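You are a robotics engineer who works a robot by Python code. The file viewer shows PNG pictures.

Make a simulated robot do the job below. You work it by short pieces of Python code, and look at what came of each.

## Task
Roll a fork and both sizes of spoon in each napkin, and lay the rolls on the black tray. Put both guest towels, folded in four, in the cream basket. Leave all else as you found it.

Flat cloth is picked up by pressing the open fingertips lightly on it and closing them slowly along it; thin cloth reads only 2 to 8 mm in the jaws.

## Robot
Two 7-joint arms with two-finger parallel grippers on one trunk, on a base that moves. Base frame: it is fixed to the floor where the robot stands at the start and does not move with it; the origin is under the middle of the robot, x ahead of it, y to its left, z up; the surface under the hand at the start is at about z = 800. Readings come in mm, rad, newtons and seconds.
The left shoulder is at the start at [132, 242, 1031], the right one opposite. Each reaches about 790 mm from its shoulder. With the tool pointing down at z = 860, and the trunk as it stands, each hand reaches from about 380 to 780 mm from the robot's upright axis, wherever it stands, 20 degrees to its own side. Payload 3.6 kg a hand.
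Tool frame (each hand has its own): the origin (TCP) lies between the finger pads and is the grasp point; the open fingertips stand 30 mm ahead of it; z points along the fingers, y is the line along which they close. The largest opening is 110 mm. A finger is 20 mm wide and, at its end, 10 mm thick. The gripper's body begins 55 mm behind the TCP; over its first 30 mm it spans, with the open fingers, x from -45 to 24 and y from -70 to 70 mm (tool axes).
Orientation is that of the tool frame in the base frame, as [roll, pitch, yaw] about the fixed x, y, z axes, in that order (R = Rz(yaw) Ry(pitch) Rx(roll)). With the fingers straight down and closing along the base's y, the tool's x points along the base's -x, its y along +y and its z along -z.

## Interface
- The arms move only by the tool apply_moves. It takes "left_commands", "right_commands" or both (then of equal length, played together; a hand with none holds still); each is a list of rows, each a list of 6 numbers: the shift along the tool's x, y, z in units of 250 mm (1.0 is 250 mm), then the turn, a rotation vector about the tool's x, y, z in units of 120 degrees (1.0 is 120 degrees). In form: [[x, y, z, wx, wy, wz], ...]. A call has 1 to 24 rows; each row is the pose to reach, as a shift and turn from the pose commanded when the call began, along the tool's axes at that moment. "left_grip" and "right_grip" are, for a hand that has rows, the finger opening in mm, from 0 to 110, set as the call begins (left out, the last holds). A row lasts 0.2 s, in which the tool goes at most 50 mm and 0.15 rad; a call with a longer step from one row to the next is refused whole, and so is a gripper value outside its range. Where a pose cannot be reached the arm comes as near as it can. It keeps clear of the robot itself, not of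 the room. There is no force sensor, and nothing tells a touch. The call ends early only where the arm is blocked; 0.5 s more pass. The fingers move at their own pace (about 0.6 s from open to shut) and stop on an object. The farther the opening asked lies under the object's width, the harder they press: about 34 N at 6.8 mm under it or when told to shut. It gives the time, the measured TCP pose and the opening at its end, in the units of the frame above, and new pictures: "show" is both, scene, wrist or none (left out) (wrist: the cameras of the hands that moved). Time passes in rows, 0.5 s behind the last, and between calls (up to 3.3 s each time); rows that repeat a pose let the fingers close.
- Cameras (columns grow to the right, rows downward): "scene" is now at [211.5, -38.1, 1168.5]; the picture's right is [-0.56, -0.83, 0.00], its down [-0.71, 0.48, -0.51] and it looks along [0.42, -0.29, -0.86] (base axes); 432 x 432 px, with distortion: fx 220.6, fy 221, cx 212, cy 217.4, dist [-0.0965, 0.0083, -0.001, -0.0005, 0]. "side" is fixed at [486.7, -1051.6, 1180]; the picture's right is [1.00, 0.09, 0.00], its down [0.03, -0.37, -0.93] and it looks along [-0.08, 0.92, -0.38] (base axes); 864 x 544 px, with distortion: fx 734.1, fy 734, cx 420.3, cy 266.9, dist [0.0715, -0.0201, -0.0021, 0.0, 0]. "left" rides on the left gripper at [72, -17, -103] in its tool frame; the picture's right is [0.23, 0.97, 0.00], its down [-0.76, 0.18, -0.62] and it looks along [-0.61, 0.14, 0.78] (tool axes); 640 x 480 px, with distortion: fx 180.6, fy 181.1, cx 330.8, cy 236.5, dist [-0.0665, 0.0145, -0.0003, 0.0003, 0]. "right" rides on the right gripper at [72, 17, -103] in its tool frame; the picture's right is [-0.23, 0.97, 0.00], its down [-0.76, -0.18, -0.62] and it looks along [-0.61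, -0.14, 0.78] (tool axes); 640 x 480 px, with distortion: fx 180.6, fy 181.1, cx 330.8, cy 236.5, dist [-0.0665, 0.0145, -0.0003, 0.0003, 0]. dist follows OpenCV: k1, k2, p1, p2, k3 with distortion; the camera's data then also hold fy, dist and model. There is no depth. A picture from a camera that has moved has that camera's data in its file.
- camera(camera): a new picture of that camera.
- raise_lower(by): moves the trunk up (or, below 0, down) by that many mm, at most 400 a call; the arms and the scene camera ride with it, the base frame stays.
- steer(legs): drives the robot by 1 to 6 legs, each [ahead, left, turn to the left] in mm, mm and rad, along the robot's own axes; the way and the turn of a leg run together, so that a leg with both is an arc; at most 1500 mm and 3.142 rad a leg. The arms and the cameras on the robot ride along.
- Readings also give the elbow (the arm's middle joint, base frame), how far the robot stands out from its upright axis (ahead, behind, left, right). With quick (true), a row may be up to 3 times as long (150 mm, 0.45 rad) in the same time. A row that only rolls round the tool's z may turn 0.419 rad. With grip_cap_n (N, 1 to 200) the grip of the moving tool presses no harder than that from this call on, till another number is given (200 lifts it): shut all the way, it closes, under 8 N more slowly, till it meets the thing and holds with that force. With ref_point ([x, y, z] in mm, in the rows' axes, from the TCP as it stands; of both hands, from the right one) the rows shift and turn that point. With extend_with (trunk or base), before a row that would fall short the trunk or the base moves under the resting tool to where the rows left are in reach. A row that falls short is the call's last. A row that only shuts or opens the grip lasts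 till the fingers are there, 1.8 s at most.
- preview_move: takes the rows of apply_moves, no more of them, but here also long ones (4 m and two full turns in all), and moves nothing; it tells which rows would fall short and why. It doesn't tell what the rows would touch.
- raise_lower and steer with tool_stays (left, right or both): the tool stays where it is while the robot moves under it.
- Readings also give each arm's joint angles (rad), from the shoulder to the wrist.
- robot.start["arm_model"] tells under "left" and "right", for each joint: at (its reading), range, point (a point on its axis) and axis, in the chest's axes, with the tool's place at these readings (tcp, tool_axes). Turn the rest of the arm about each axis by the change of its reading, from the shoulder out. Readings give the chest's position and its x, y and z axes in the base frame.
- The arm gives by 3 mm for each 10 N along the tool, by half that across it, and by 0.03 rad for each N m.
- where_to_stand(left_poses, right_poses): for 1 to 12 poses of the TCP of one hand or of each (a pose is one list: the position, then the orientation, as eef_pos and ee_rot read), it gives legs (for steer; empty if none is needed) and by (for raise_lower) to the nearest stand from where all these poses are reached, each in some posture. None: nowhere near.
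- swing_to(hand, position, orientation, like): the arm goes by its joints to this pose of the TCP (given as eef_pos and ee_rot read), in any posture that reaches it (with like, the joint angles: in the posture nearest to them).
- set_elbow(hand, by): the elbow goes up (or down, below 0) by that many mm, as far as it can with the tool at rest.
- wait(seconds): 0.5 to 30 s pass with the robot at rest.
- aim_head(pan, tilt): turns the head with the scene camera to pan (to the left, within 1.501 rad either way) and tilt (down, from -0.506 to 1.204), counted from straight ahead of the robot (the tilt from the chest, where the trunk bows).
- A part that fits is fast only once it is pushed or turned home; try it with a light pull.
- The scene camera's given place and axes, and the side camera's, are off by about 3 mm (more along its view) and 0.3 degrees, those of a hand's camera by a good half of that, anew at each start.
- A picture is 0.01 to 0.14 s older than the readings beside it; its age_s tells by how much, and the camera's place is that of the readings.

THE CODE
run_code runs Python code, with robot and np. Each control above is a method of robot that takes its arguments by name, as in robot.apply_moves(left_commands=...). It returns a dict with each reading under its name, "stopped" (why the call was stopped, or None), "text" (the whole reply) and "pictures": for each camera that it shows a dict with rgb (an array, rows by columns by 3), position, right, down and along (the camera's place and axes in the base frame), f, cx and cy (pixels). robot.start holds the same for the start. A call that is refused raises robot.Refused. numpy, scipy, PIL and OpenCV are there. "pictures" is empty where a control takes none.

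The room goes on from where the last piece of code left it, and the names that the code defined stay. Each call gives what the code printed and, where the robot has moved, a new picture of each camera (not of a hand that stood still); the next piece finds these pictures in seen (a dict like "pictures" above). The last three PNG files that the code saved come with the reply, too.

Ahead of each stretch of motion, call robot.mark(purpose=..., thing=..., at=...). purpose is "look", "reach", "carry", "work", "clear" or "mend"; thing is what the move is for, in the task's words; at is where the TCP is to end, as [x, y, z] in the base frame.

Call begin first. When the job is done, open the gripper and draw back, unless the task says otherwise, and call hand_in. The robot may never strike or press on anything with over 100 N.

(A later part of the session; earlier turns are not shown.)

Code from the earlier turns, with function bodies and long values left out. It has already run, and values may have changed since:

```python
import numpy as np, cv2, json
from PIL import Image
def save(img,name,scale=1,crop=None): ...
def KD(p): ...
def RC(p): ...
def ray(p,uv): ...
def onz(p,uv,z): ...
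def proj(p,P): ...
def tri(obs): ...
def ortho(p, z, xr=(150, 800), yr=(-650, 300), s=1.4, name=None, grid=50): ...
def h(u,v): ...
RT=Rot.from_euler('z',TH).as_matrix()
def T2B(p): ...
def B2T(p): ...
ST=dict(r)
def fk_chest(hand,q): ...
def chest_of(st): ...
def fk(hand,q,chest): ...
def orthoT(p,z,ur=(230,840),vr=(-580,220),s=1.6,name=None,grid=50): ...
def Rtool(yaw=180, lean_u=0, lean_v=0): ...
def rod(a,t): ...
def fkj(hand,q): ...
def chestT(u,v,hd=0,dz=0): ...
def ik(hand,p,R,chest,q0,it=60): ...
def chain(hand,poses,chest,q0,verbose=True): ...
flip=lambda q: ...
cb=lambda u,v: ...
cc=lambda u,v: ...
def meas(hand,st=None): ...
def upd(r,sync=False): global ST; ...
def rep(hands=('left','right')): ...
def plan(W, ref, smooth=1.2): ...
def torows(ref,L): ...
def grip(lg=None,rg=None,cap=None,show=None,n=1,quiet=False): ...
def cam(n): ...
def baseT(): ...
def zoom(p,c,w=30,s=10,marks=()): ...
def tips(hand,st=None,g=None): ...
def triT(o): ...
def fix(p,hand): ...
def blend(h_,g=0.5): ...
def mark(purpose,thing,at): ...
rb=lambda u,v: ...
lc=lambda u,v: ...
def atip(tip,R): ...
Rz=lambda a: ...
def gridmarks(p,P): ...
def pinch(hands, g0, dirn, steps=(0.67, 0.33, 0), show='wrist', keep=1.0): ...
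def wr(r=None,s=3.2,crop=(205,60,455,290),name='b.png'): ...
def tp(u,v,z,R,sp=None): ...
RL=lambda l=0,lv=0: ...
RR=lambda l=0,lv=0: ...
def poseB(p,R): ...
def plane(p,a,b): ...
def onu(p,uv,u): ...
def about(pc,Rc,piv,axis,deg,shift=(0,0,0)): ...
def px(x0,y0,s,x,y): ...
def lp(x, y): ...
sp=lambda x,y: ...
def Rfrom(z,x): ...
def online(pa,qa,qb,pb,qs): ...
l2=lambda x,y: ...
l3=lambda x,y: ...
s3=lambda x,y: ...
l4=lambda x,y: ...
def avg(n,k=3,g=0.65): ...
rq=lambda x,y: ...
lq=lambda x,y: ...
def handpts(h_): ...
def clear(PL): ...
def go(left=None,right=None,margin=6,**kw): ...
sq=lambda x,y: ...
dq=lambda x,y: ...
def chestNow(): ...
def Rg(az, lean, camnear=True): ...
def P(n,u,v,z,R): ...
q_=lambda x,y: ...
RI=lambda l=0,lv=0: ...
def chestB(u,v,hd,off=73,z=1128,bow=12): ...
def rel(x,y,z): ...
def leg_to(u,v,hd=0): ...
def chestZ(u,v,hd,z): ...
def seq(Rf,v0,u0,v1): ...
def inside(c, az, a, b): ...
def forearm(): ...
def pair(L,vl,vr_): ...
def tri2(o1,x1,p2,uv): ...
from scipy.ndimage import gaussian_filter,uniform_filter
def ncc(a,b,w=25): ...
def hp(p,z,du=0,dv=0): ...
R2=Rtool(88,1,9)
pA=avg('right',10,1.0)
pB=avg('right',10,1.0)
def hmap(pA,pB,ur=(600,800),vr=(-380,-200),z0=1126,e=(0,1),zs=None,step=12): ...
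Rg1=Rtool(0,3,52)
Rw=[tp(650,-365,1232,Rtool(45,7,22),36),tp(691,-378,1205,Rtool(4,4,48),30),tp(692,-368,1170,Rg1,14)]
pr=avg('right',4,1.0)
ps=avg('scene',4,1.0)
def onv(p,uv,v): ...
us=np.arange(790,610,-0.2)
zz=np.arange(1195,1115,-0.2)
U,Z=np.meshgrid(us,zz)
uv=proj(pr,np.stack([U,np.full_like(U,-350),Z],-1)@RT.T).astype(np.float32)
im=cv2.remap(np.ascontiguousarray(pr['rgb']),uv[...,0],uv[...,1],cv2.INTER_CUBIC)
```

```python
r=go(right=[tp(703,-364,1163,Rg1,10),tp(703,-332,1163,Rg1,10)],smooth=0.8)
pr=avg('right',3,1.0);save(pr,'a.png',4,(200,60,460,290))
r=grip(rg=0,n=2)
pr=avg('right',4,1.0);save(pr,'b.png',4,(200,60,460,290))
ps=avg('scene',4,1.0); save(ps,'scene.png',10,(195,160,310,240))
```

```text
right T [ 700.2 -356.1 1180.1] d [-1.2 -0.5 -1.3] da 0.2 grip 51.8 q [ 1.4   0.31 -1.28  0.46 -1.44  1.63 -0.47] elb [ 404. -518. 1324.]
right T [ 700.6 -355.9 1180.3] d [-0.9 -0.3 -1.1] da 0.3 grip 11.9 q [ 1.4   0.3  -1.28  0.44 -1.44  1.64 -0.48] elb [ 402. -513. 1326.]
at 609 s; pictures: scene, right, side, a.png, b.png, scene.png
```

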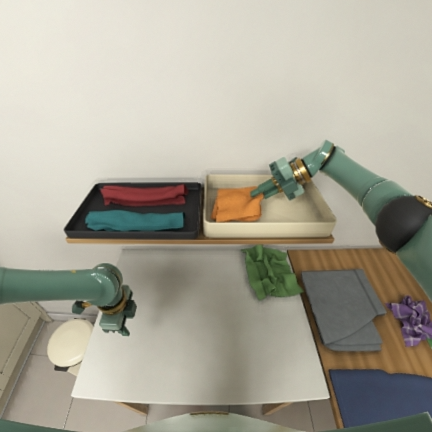

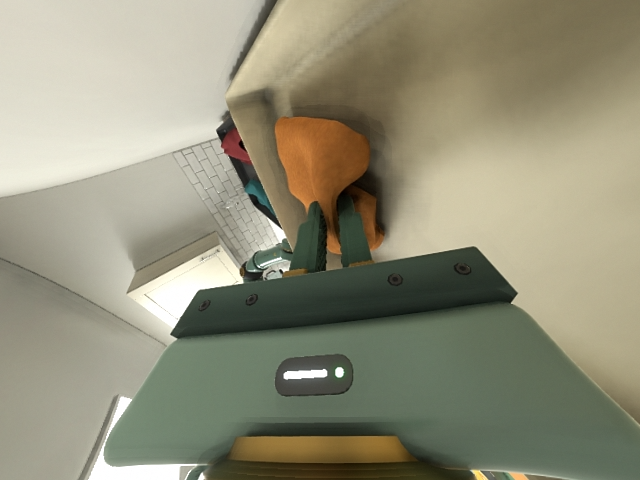

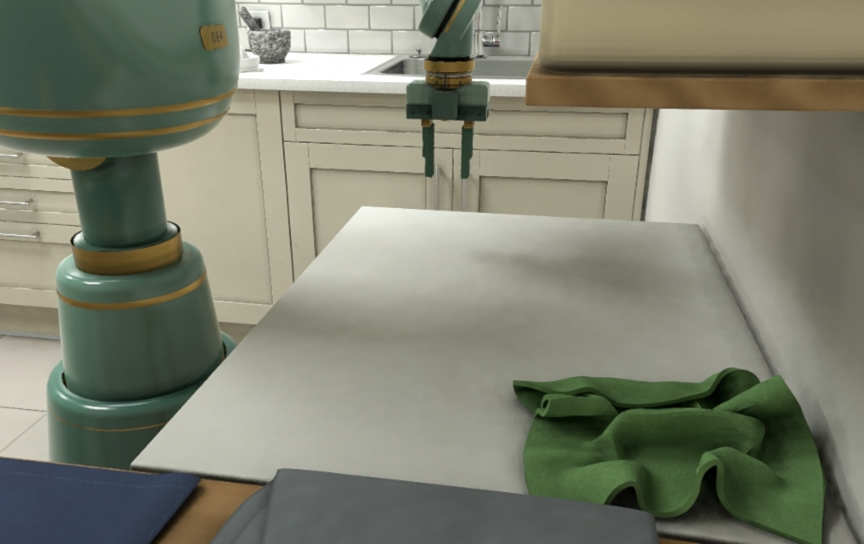

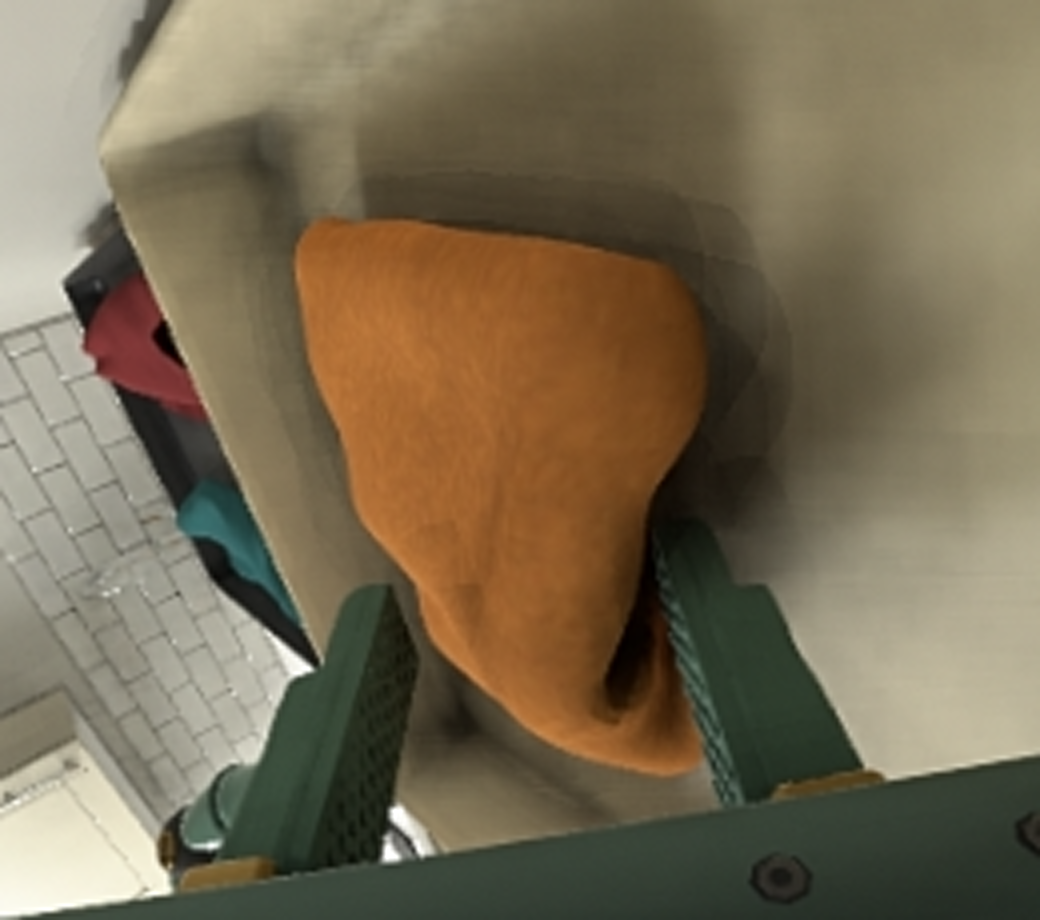

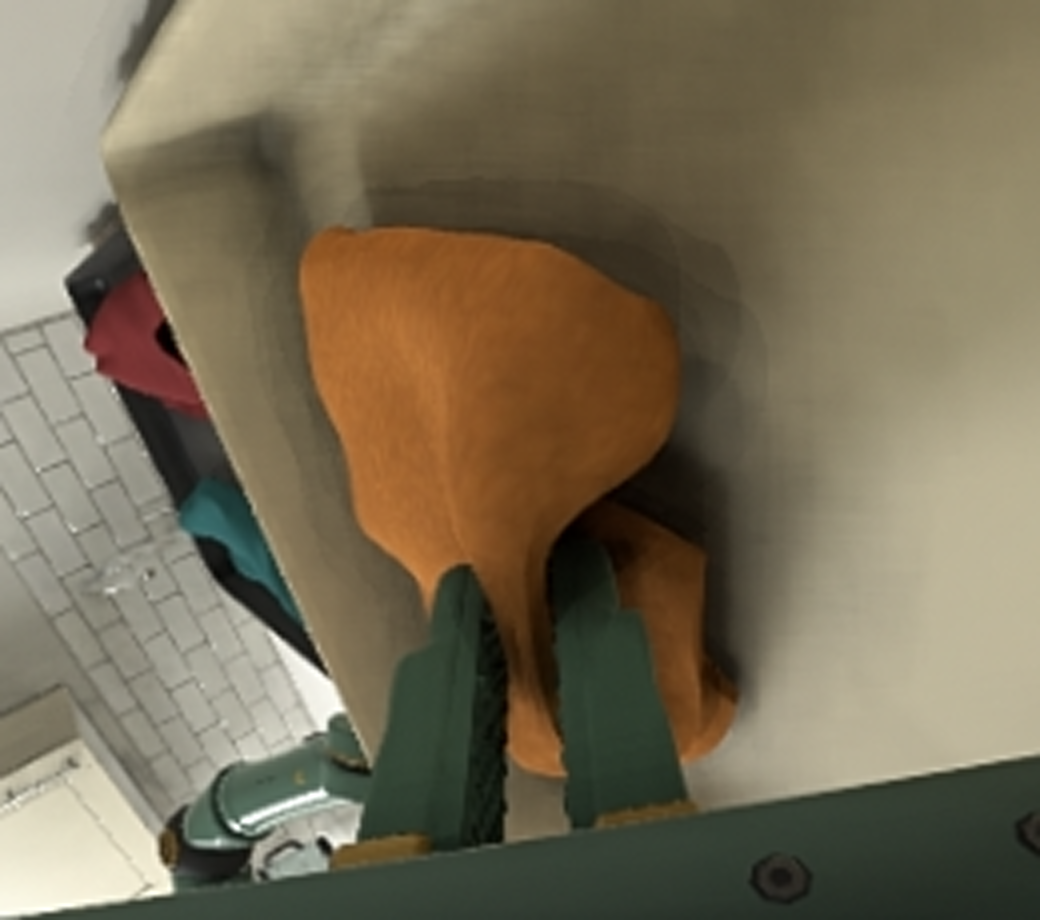

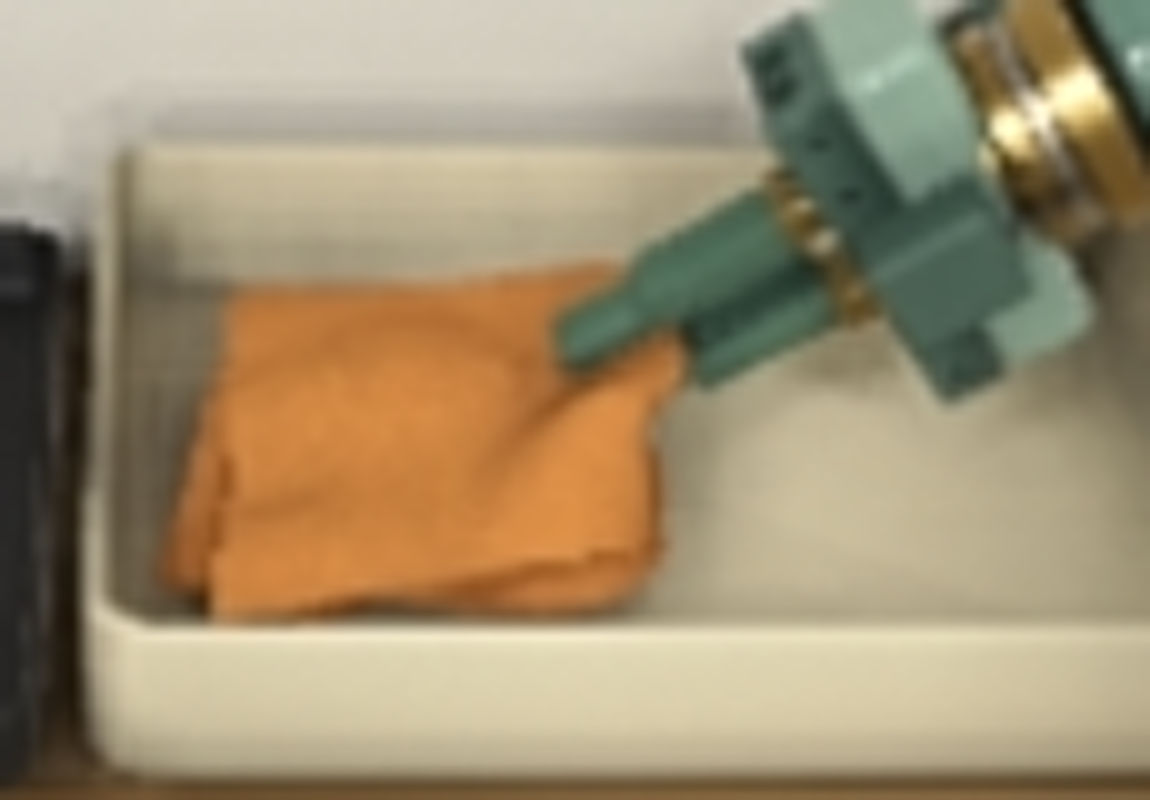

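```python
Rw=[tp(700,-365,1205,Rtool(0,3,35),20),tp(690,-420,1275,Rtool(0,4,8),24),tp(684,-470,1305,Rtool(0,4,-4),24)]
r=go(right=Rw)
pr=avg('right',3,1.0);save(pr,'b.png',4,(200,60,460,290))
ps=avg('scene',3,1.0); save(ps,'scene.png',7,(230,110,380,240))
```

```text
right T [ 683.3 -466.7 1336.1] d [1.4 1.2 1.2] da 0.2 grip 11.4 q [ 1.95  0.32 -1.89  0.66 -1.97  2.04 -0.37] elb [ 393. -515. 1477.]
at 613 s; pictures: scene, right, side, b.png, scene.png
```

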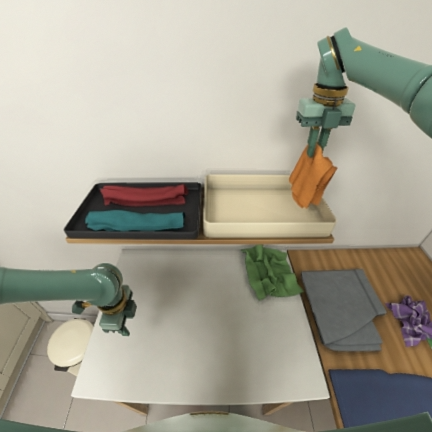

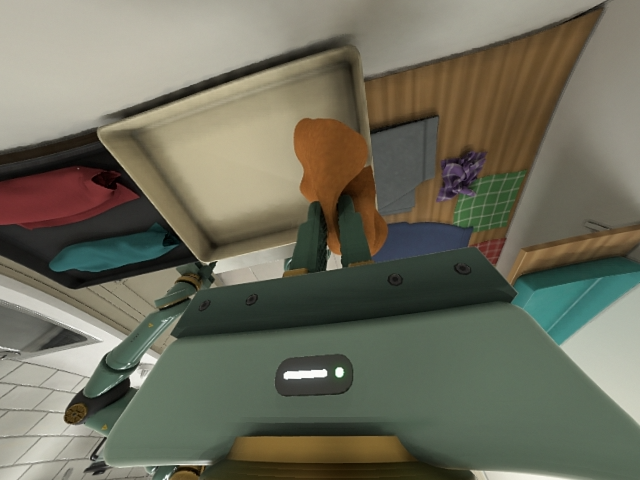

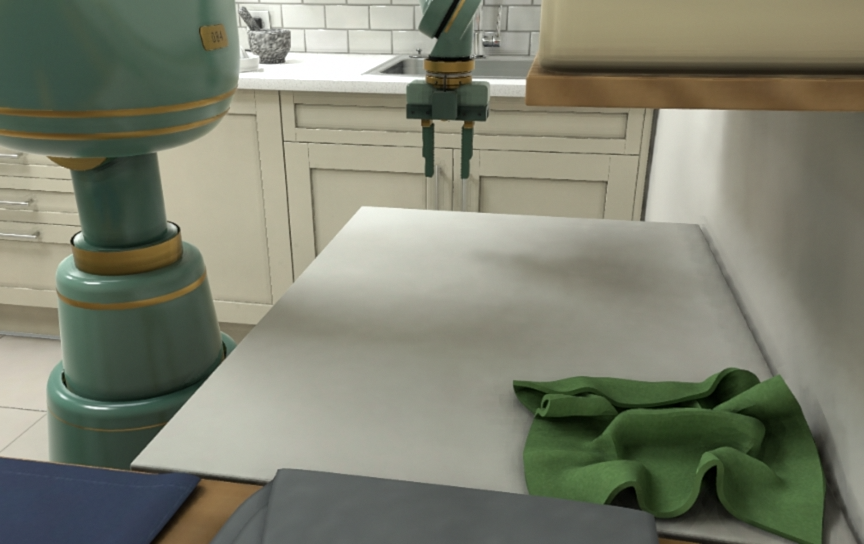

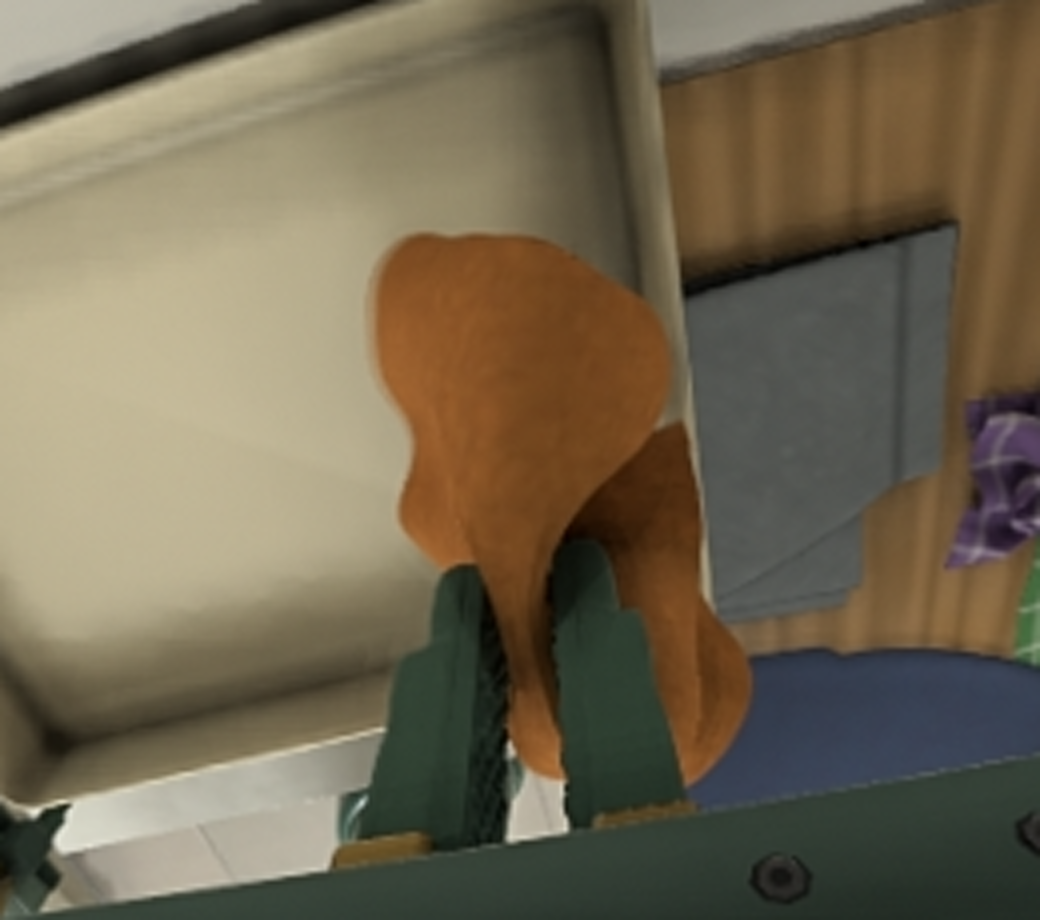

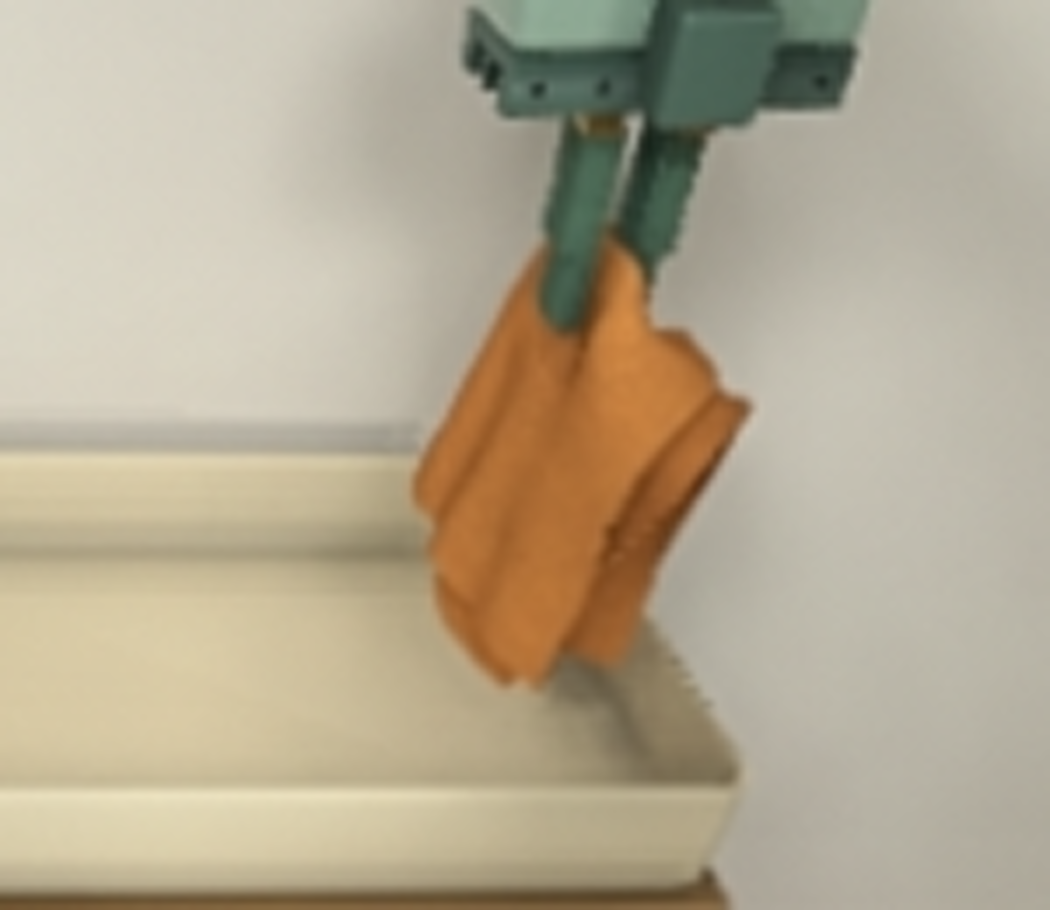

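```python
Rw=[tp(686,-580,1298,Rtool(0,5,-8),30),tp(688,-588,1255,Rtool(0,5,-16),22),tp(690,-540,1218,Rtool(0,4,-34),18),tp(690,-505,1200,Rtool(0,4,-45),14)]
PL=go(right=Rw,dry=True)
r=go(right=Rw)
pr=avg('right',3,1.0);save(pr,'b.png',4,(200,60,460,290))
ps=avg('scene',3,1.0); save(ps,'scene.png',7,(240,130,390,260))
```

```text
clearance {'right': (43.8, 'camera', 'wall', 10)}
14 rows; every row is in reach
right T [ 687.2 -483.2 1219.6] d [-0.7  0.7 -1.6] da 0.6 grip 11.3 q [ 1.78  0.11 -2.26  0.74 -2.33  1.99 -0.13] elb [ 411. -457. 1416.]
at 616 s; pictures: scene, right, side, b.png, scene.png
```

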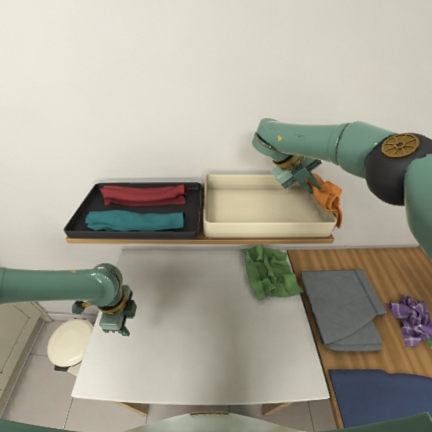

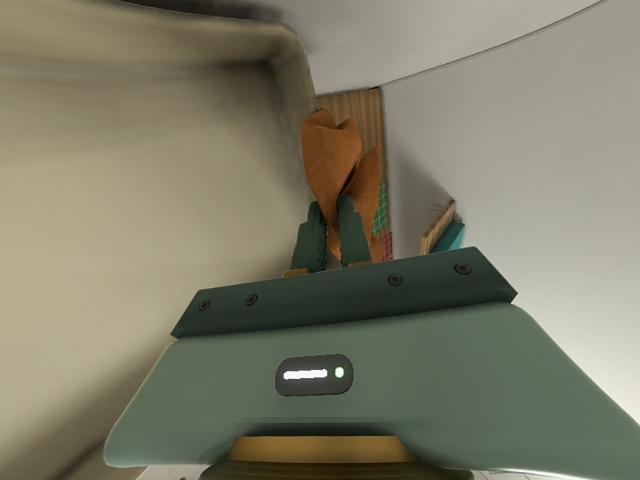

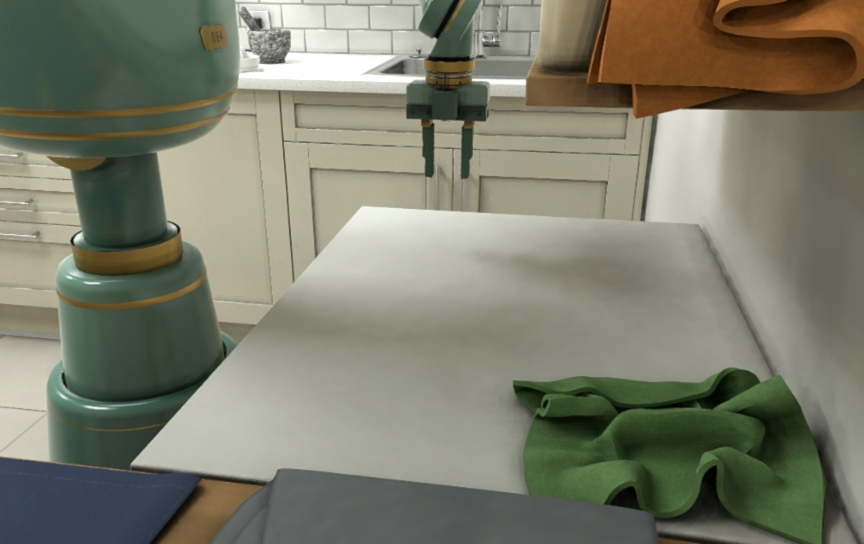

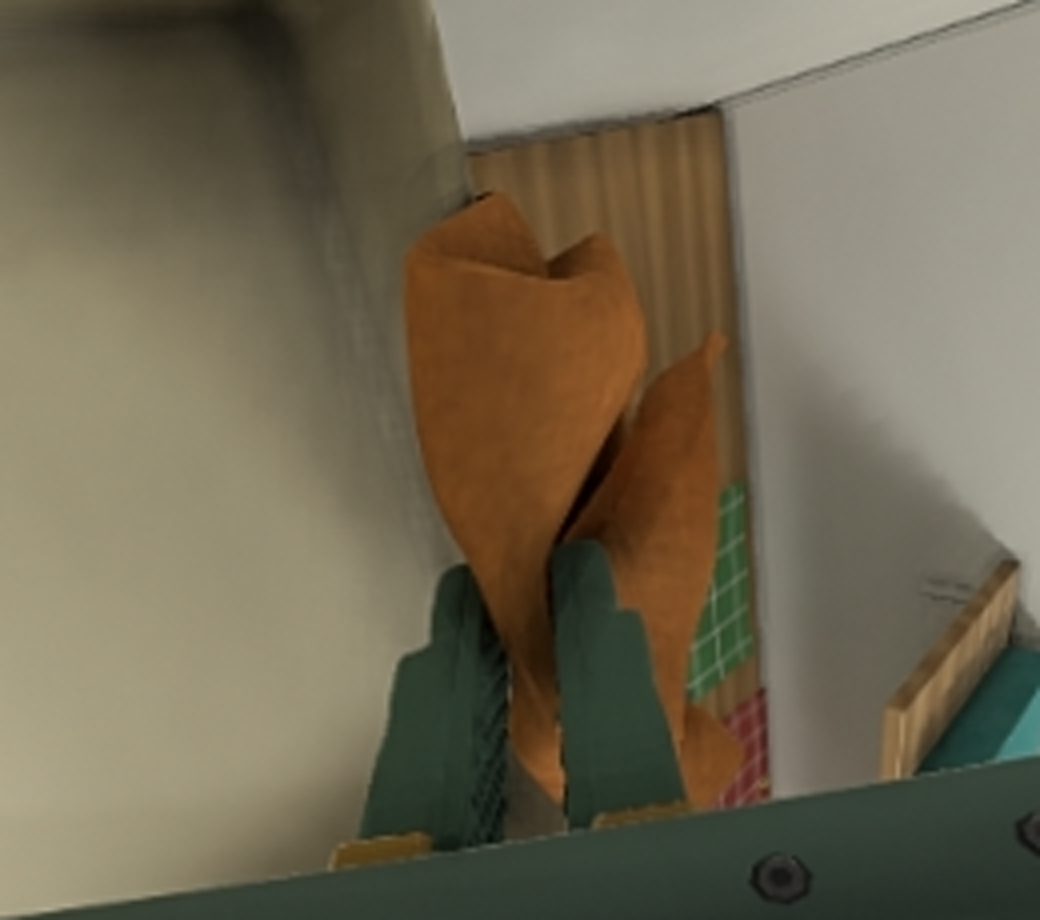

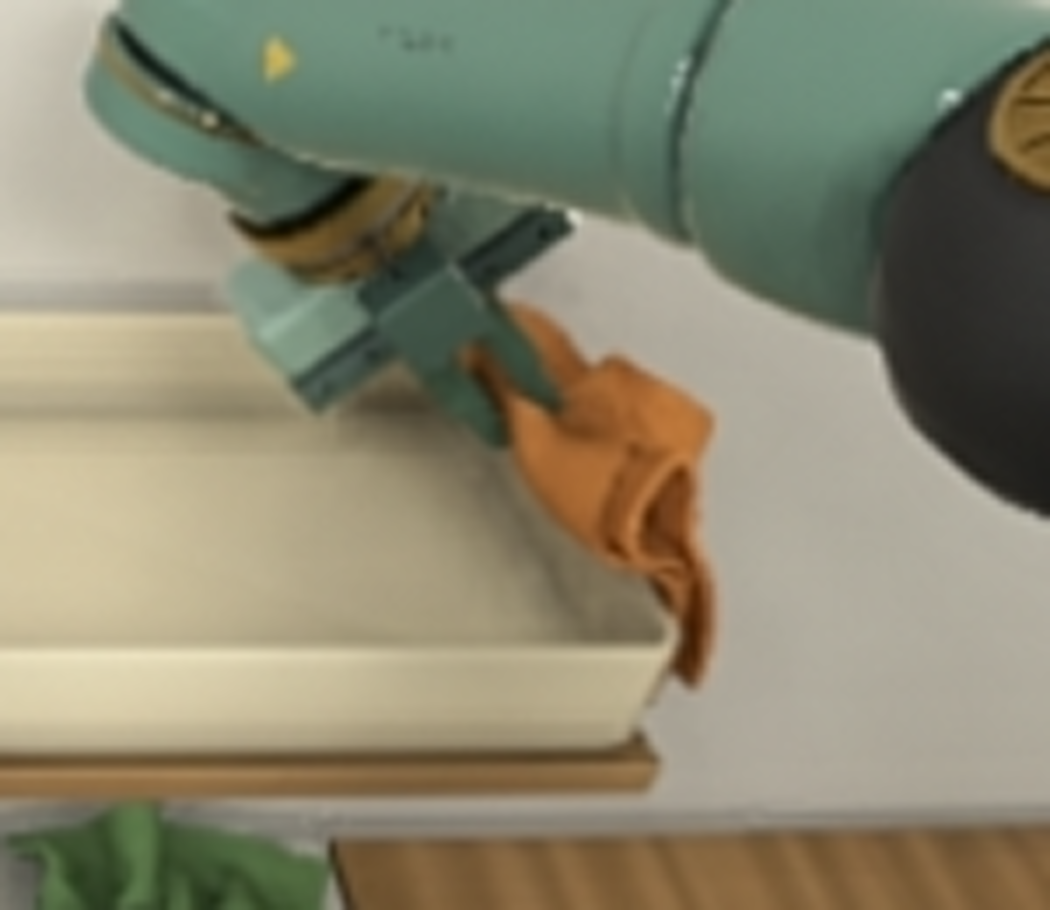

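```python
pd=avg('side',2,1.0); save(pd,'a.png',3.5,(560,0,864,130))
for uv in((592,82),(632,118),(720,22),(760,0),(860,50),(800,90)):
    print(uv,onv(pd,uv,-545),onv(pd,uv,-580))
```

```text
(592, 82) [ 608.5 -545.  1117.5] [ 607.3 -580.  1122.4]
(632, 118) [ 633.1 -545.  1097.5] [ 630.  -580.  1103.9]
(720, 22) [ 673.  -545.  1150.2] [ 666.8 -580.  1152.5]
(760, 0) [ 691.1 -545.  1161. ] [ 683.5 -580.  1162.5]
(860, 50) [ 744.4 -545.  1135.8] [ 732.6 -580.  1139.2]
(800, 90) [ 719.6 -545.  1114.8] [ 709.7 -580.  1119.9]
at 616 s; pictures: a.png
```

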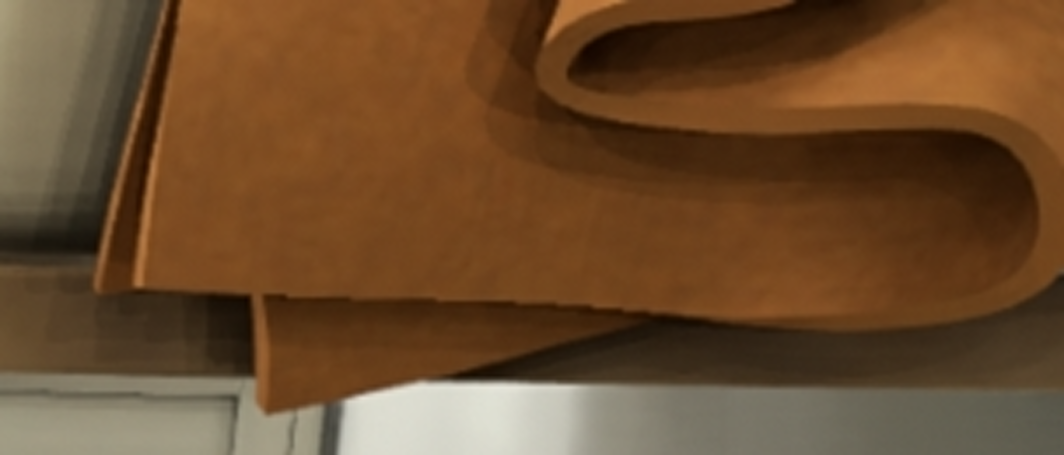

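```python
Rw=[tp(690,-465,1190,Rtool(0,4,-46),16),tp(690,-420,1168,Rtool(0,6,-44),16),tp(688,-380,1152,Rtool(0,8,-42),14)]
r=go(right=Rw)
pr=avg('right',3,1.0);save(pr,'b.png',4,(200,60,460,290))
ps=avg('scene',3,1.0); save(ps,'scene.png',8,(215,150,350,250))
```

```text
right T [ 685.3 -359.6 1173.9] d [ 1.4  0.5 -0.2] da 0.4 grip 11.2 q [ 1.6  -0.22 -2.23  0.37 -2.3   1.98 -0.11] elb [ 404. -354. 1362.]
at 619 s; pictures: scene, right, side, b.png, scene.png
```

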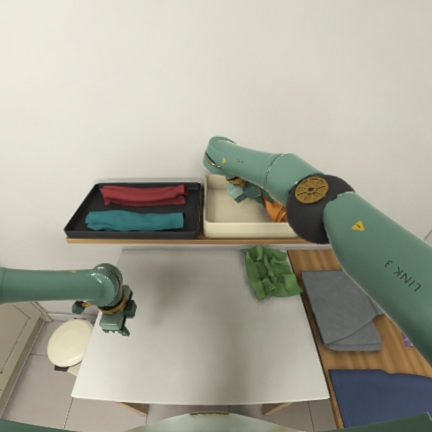

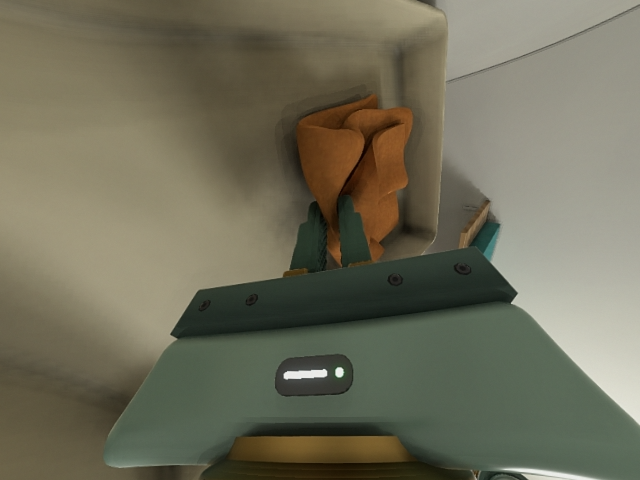

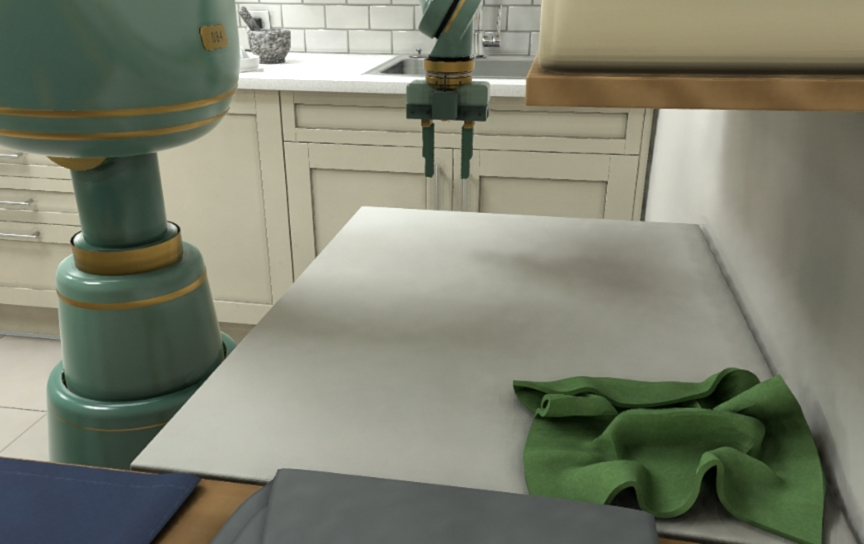

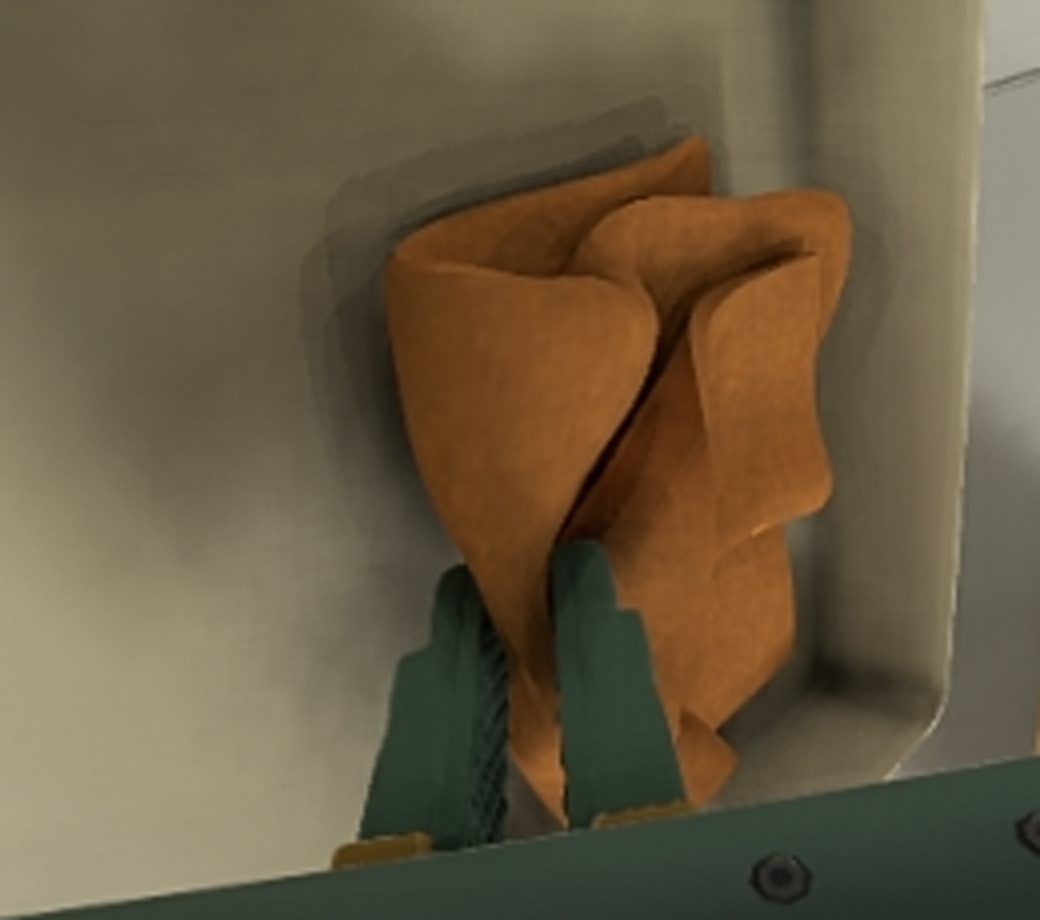

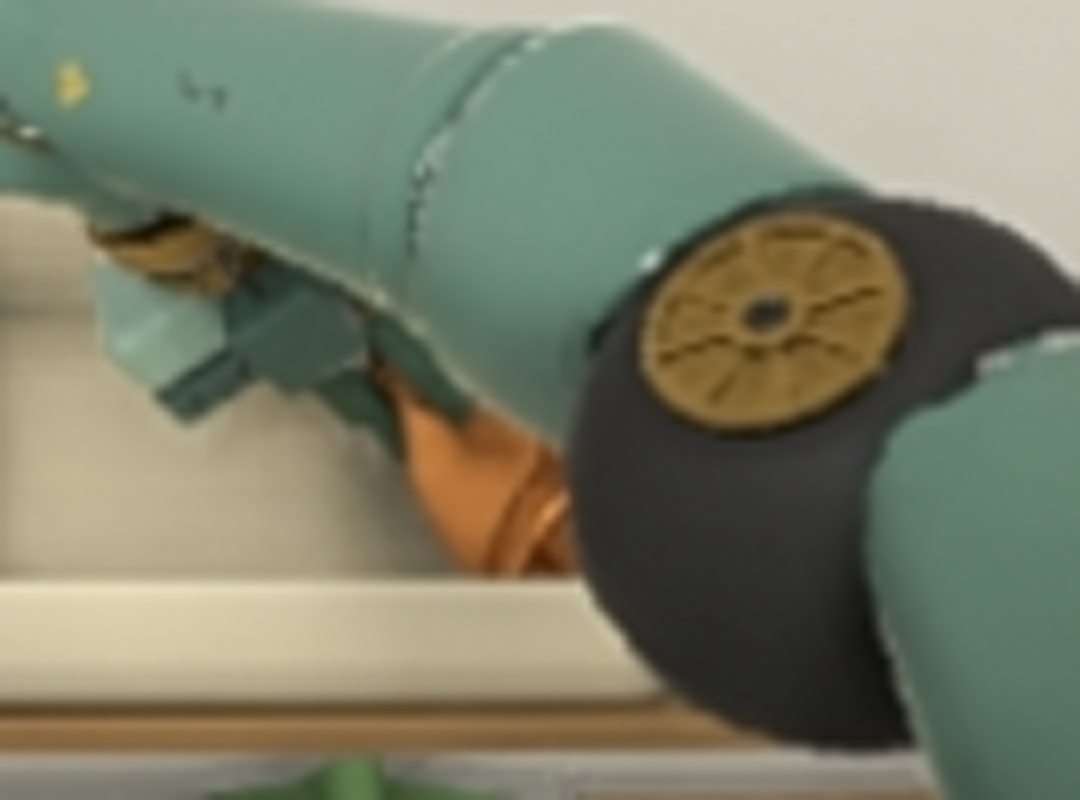

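```python
Rw=[tp(684,-315,1149,Rtool(0,13,-34),16),tp(682,-258,1149,Rtool(0,17,-27),14)]
PL=go(right=Rw,dry=True)
r=go(right=Rw)
print(np.array([B2T(x) for x in tips('right',g=30)]).round(1))
pr=avg('right',3,1.0);save(pr,'b.png',4,(200,60,460,290))
ps=avg('scene',3,1.0); save(ps,'scene.png',8,(185,150,320,250))
```

```text
clearance {'right': (0.1, 'body', 'basket left', 5)}
9 rows; every row is in reach
clearance {'right': (0.1, 'body', 'basket left', 5)}
Traceback (most recent call last):
  File "code245", line 3, in <module>
    r=go(right=Rw)
  File "code126", line 27, in go
    if bad and not kw.get('dry'): raise RuntimeError('too near the furniture, nothing moved')
                                  ^^^^^^^^^^^^^^^^^^^^^^^^^^^^^^^^^^^^^^^^^^^^^^^^^^^^^^^^^^^
RuntimeError: too near the furniture, nothing moved
at 619 s; pictures: scene, side
```

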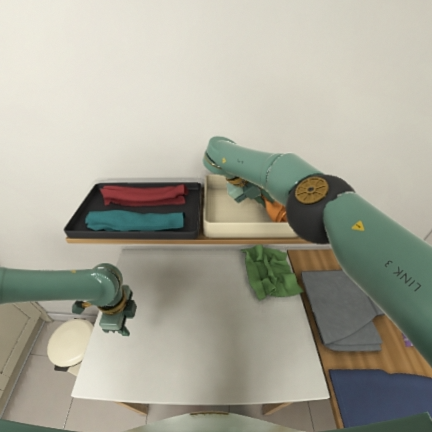

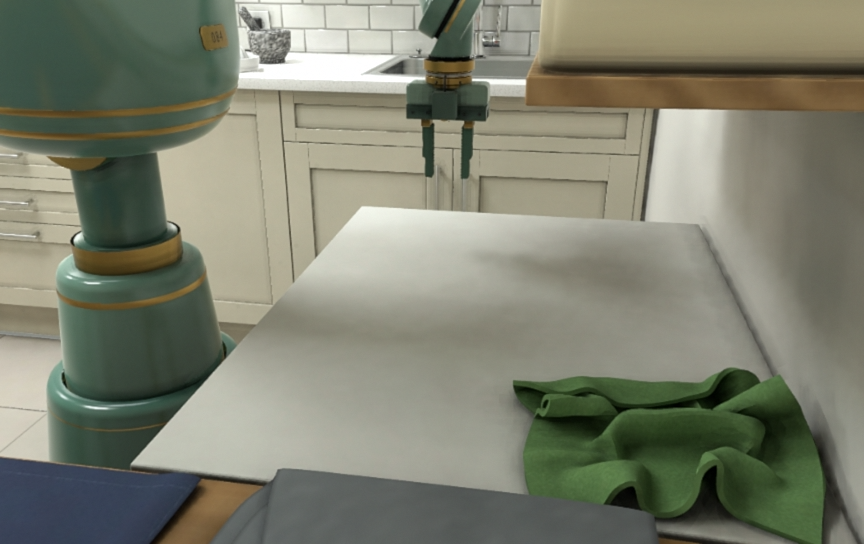

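```python
Rw=[tp(684,-330,1155,Rtool(0,12,-26),16),tp(682,-256,1152,Rtool(0,16,-23),14)]
PL=go(right=Rw,dry=True)
r=go(right=Rw,margin=12)
pr=avg('right',3,1.0);save(pr,'b.png',4,(200,60,460,290))
ps=avg('scene',3,1.0); save(ps,'scene.png',8,(185,150,320,250))
```

```text
clearance {'right': (16.5, 'body', 'basket left', 6)}
10 rows; every row is in reach
right T [ 676.1 -246.2 1179.4] d [ 2.3 -1.5  0.9] da 0.3 grip 11.2 q [ 1.64 -0.21 -1.92  0.59 -2.29  1.81  0.21] elb [ 400. -355. 1386.]
at 621 s; pictures: scene, right, side, b.png, scene.png
```

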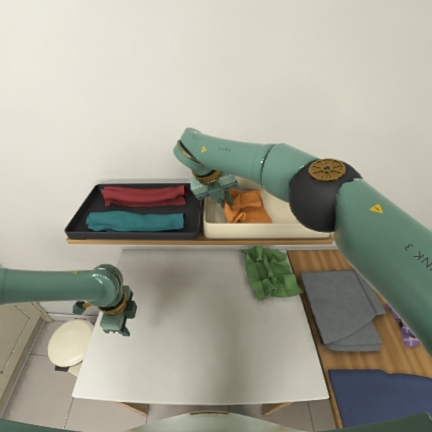

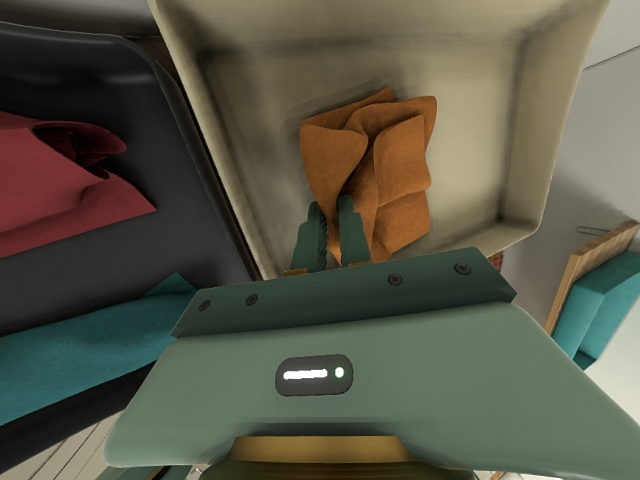

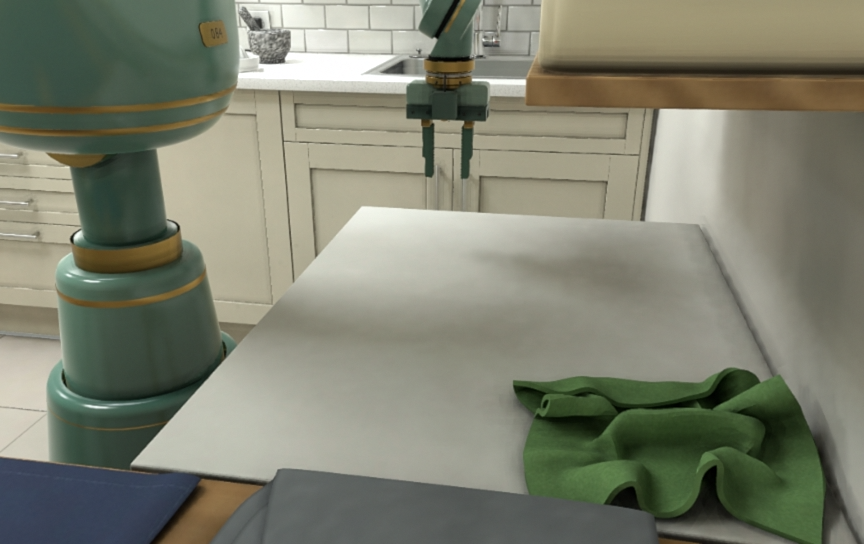

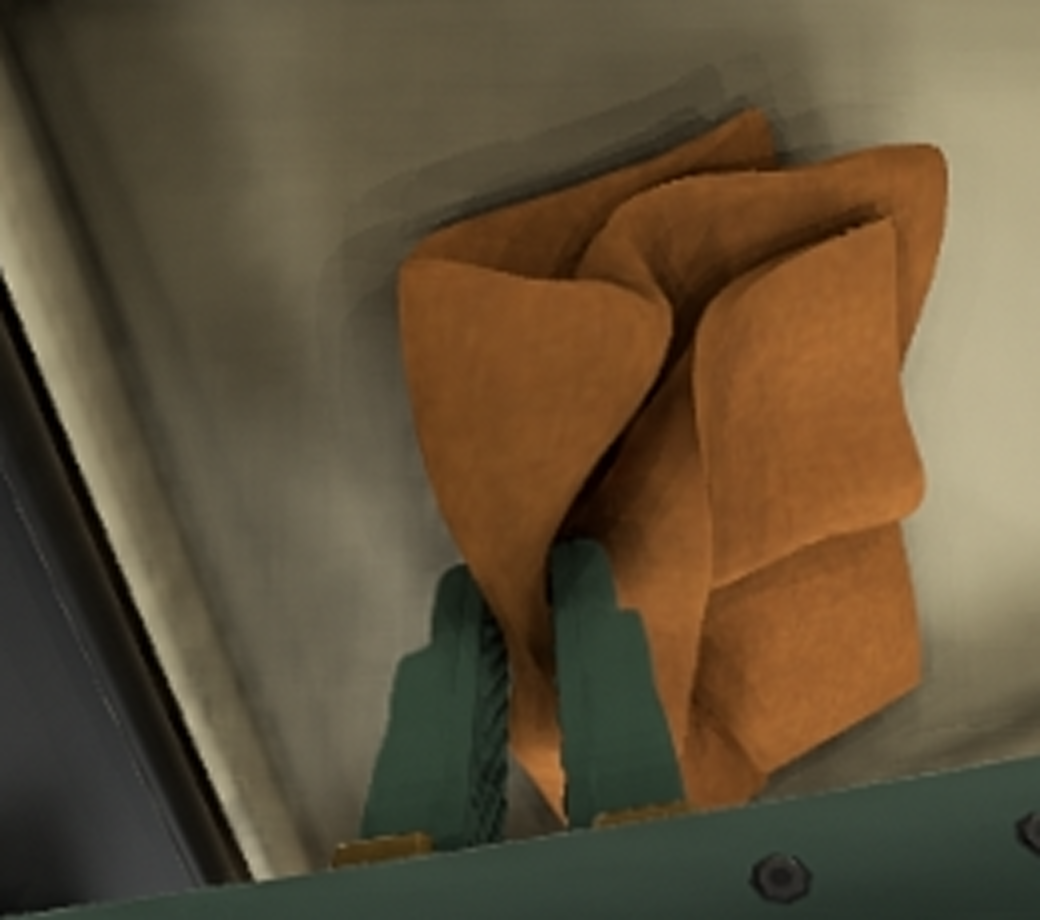

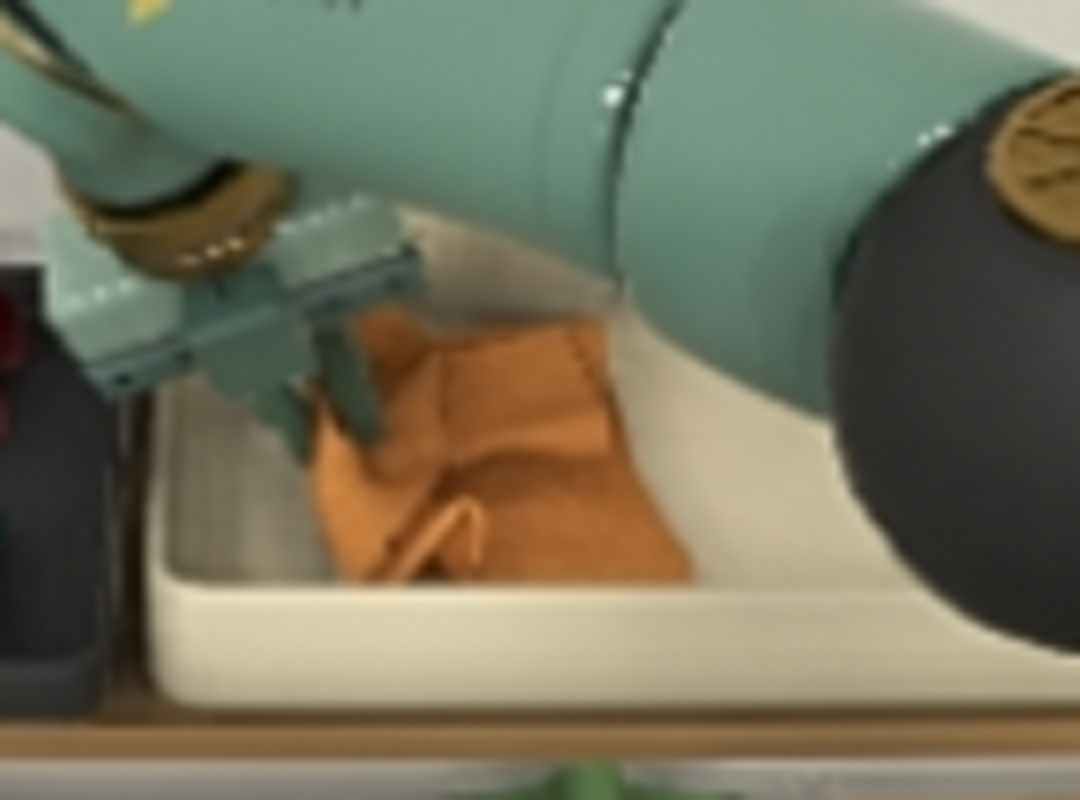

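```python
Rw=[tp(682,-252,1155,Rtool(0,16,-23),2),tp(674,-238,1192,Rtool(0,16,-20),14),tp(645,-290,1235,Rtool(0,10,0),24)]
r=go(right=Rw,rg=30,smooth=0.8,margin=12)
pA=avg('right',6,1.0);save(pA,'b.png',4.5,(220,50,450,250))
ps=avg('scene',3,1.0); save(ps,'scene.png',9,(190,160,310,245))
orthoT(pA,1145,(580,800),(-420,-190),4,'o.png',grid=20)
```

```text
right T [ 635.7 -289.9 1263.3] d [-4.1  0.1 -1.2] da 0.2 grip 30.3 q [ 1.78  0.27 -1.65  1.19 -2.11  1.81  0.35] elb [ 404. -501. 1439.]
at 623 s; pictures: scene, right, side, b.png, scene.png, o.png
```

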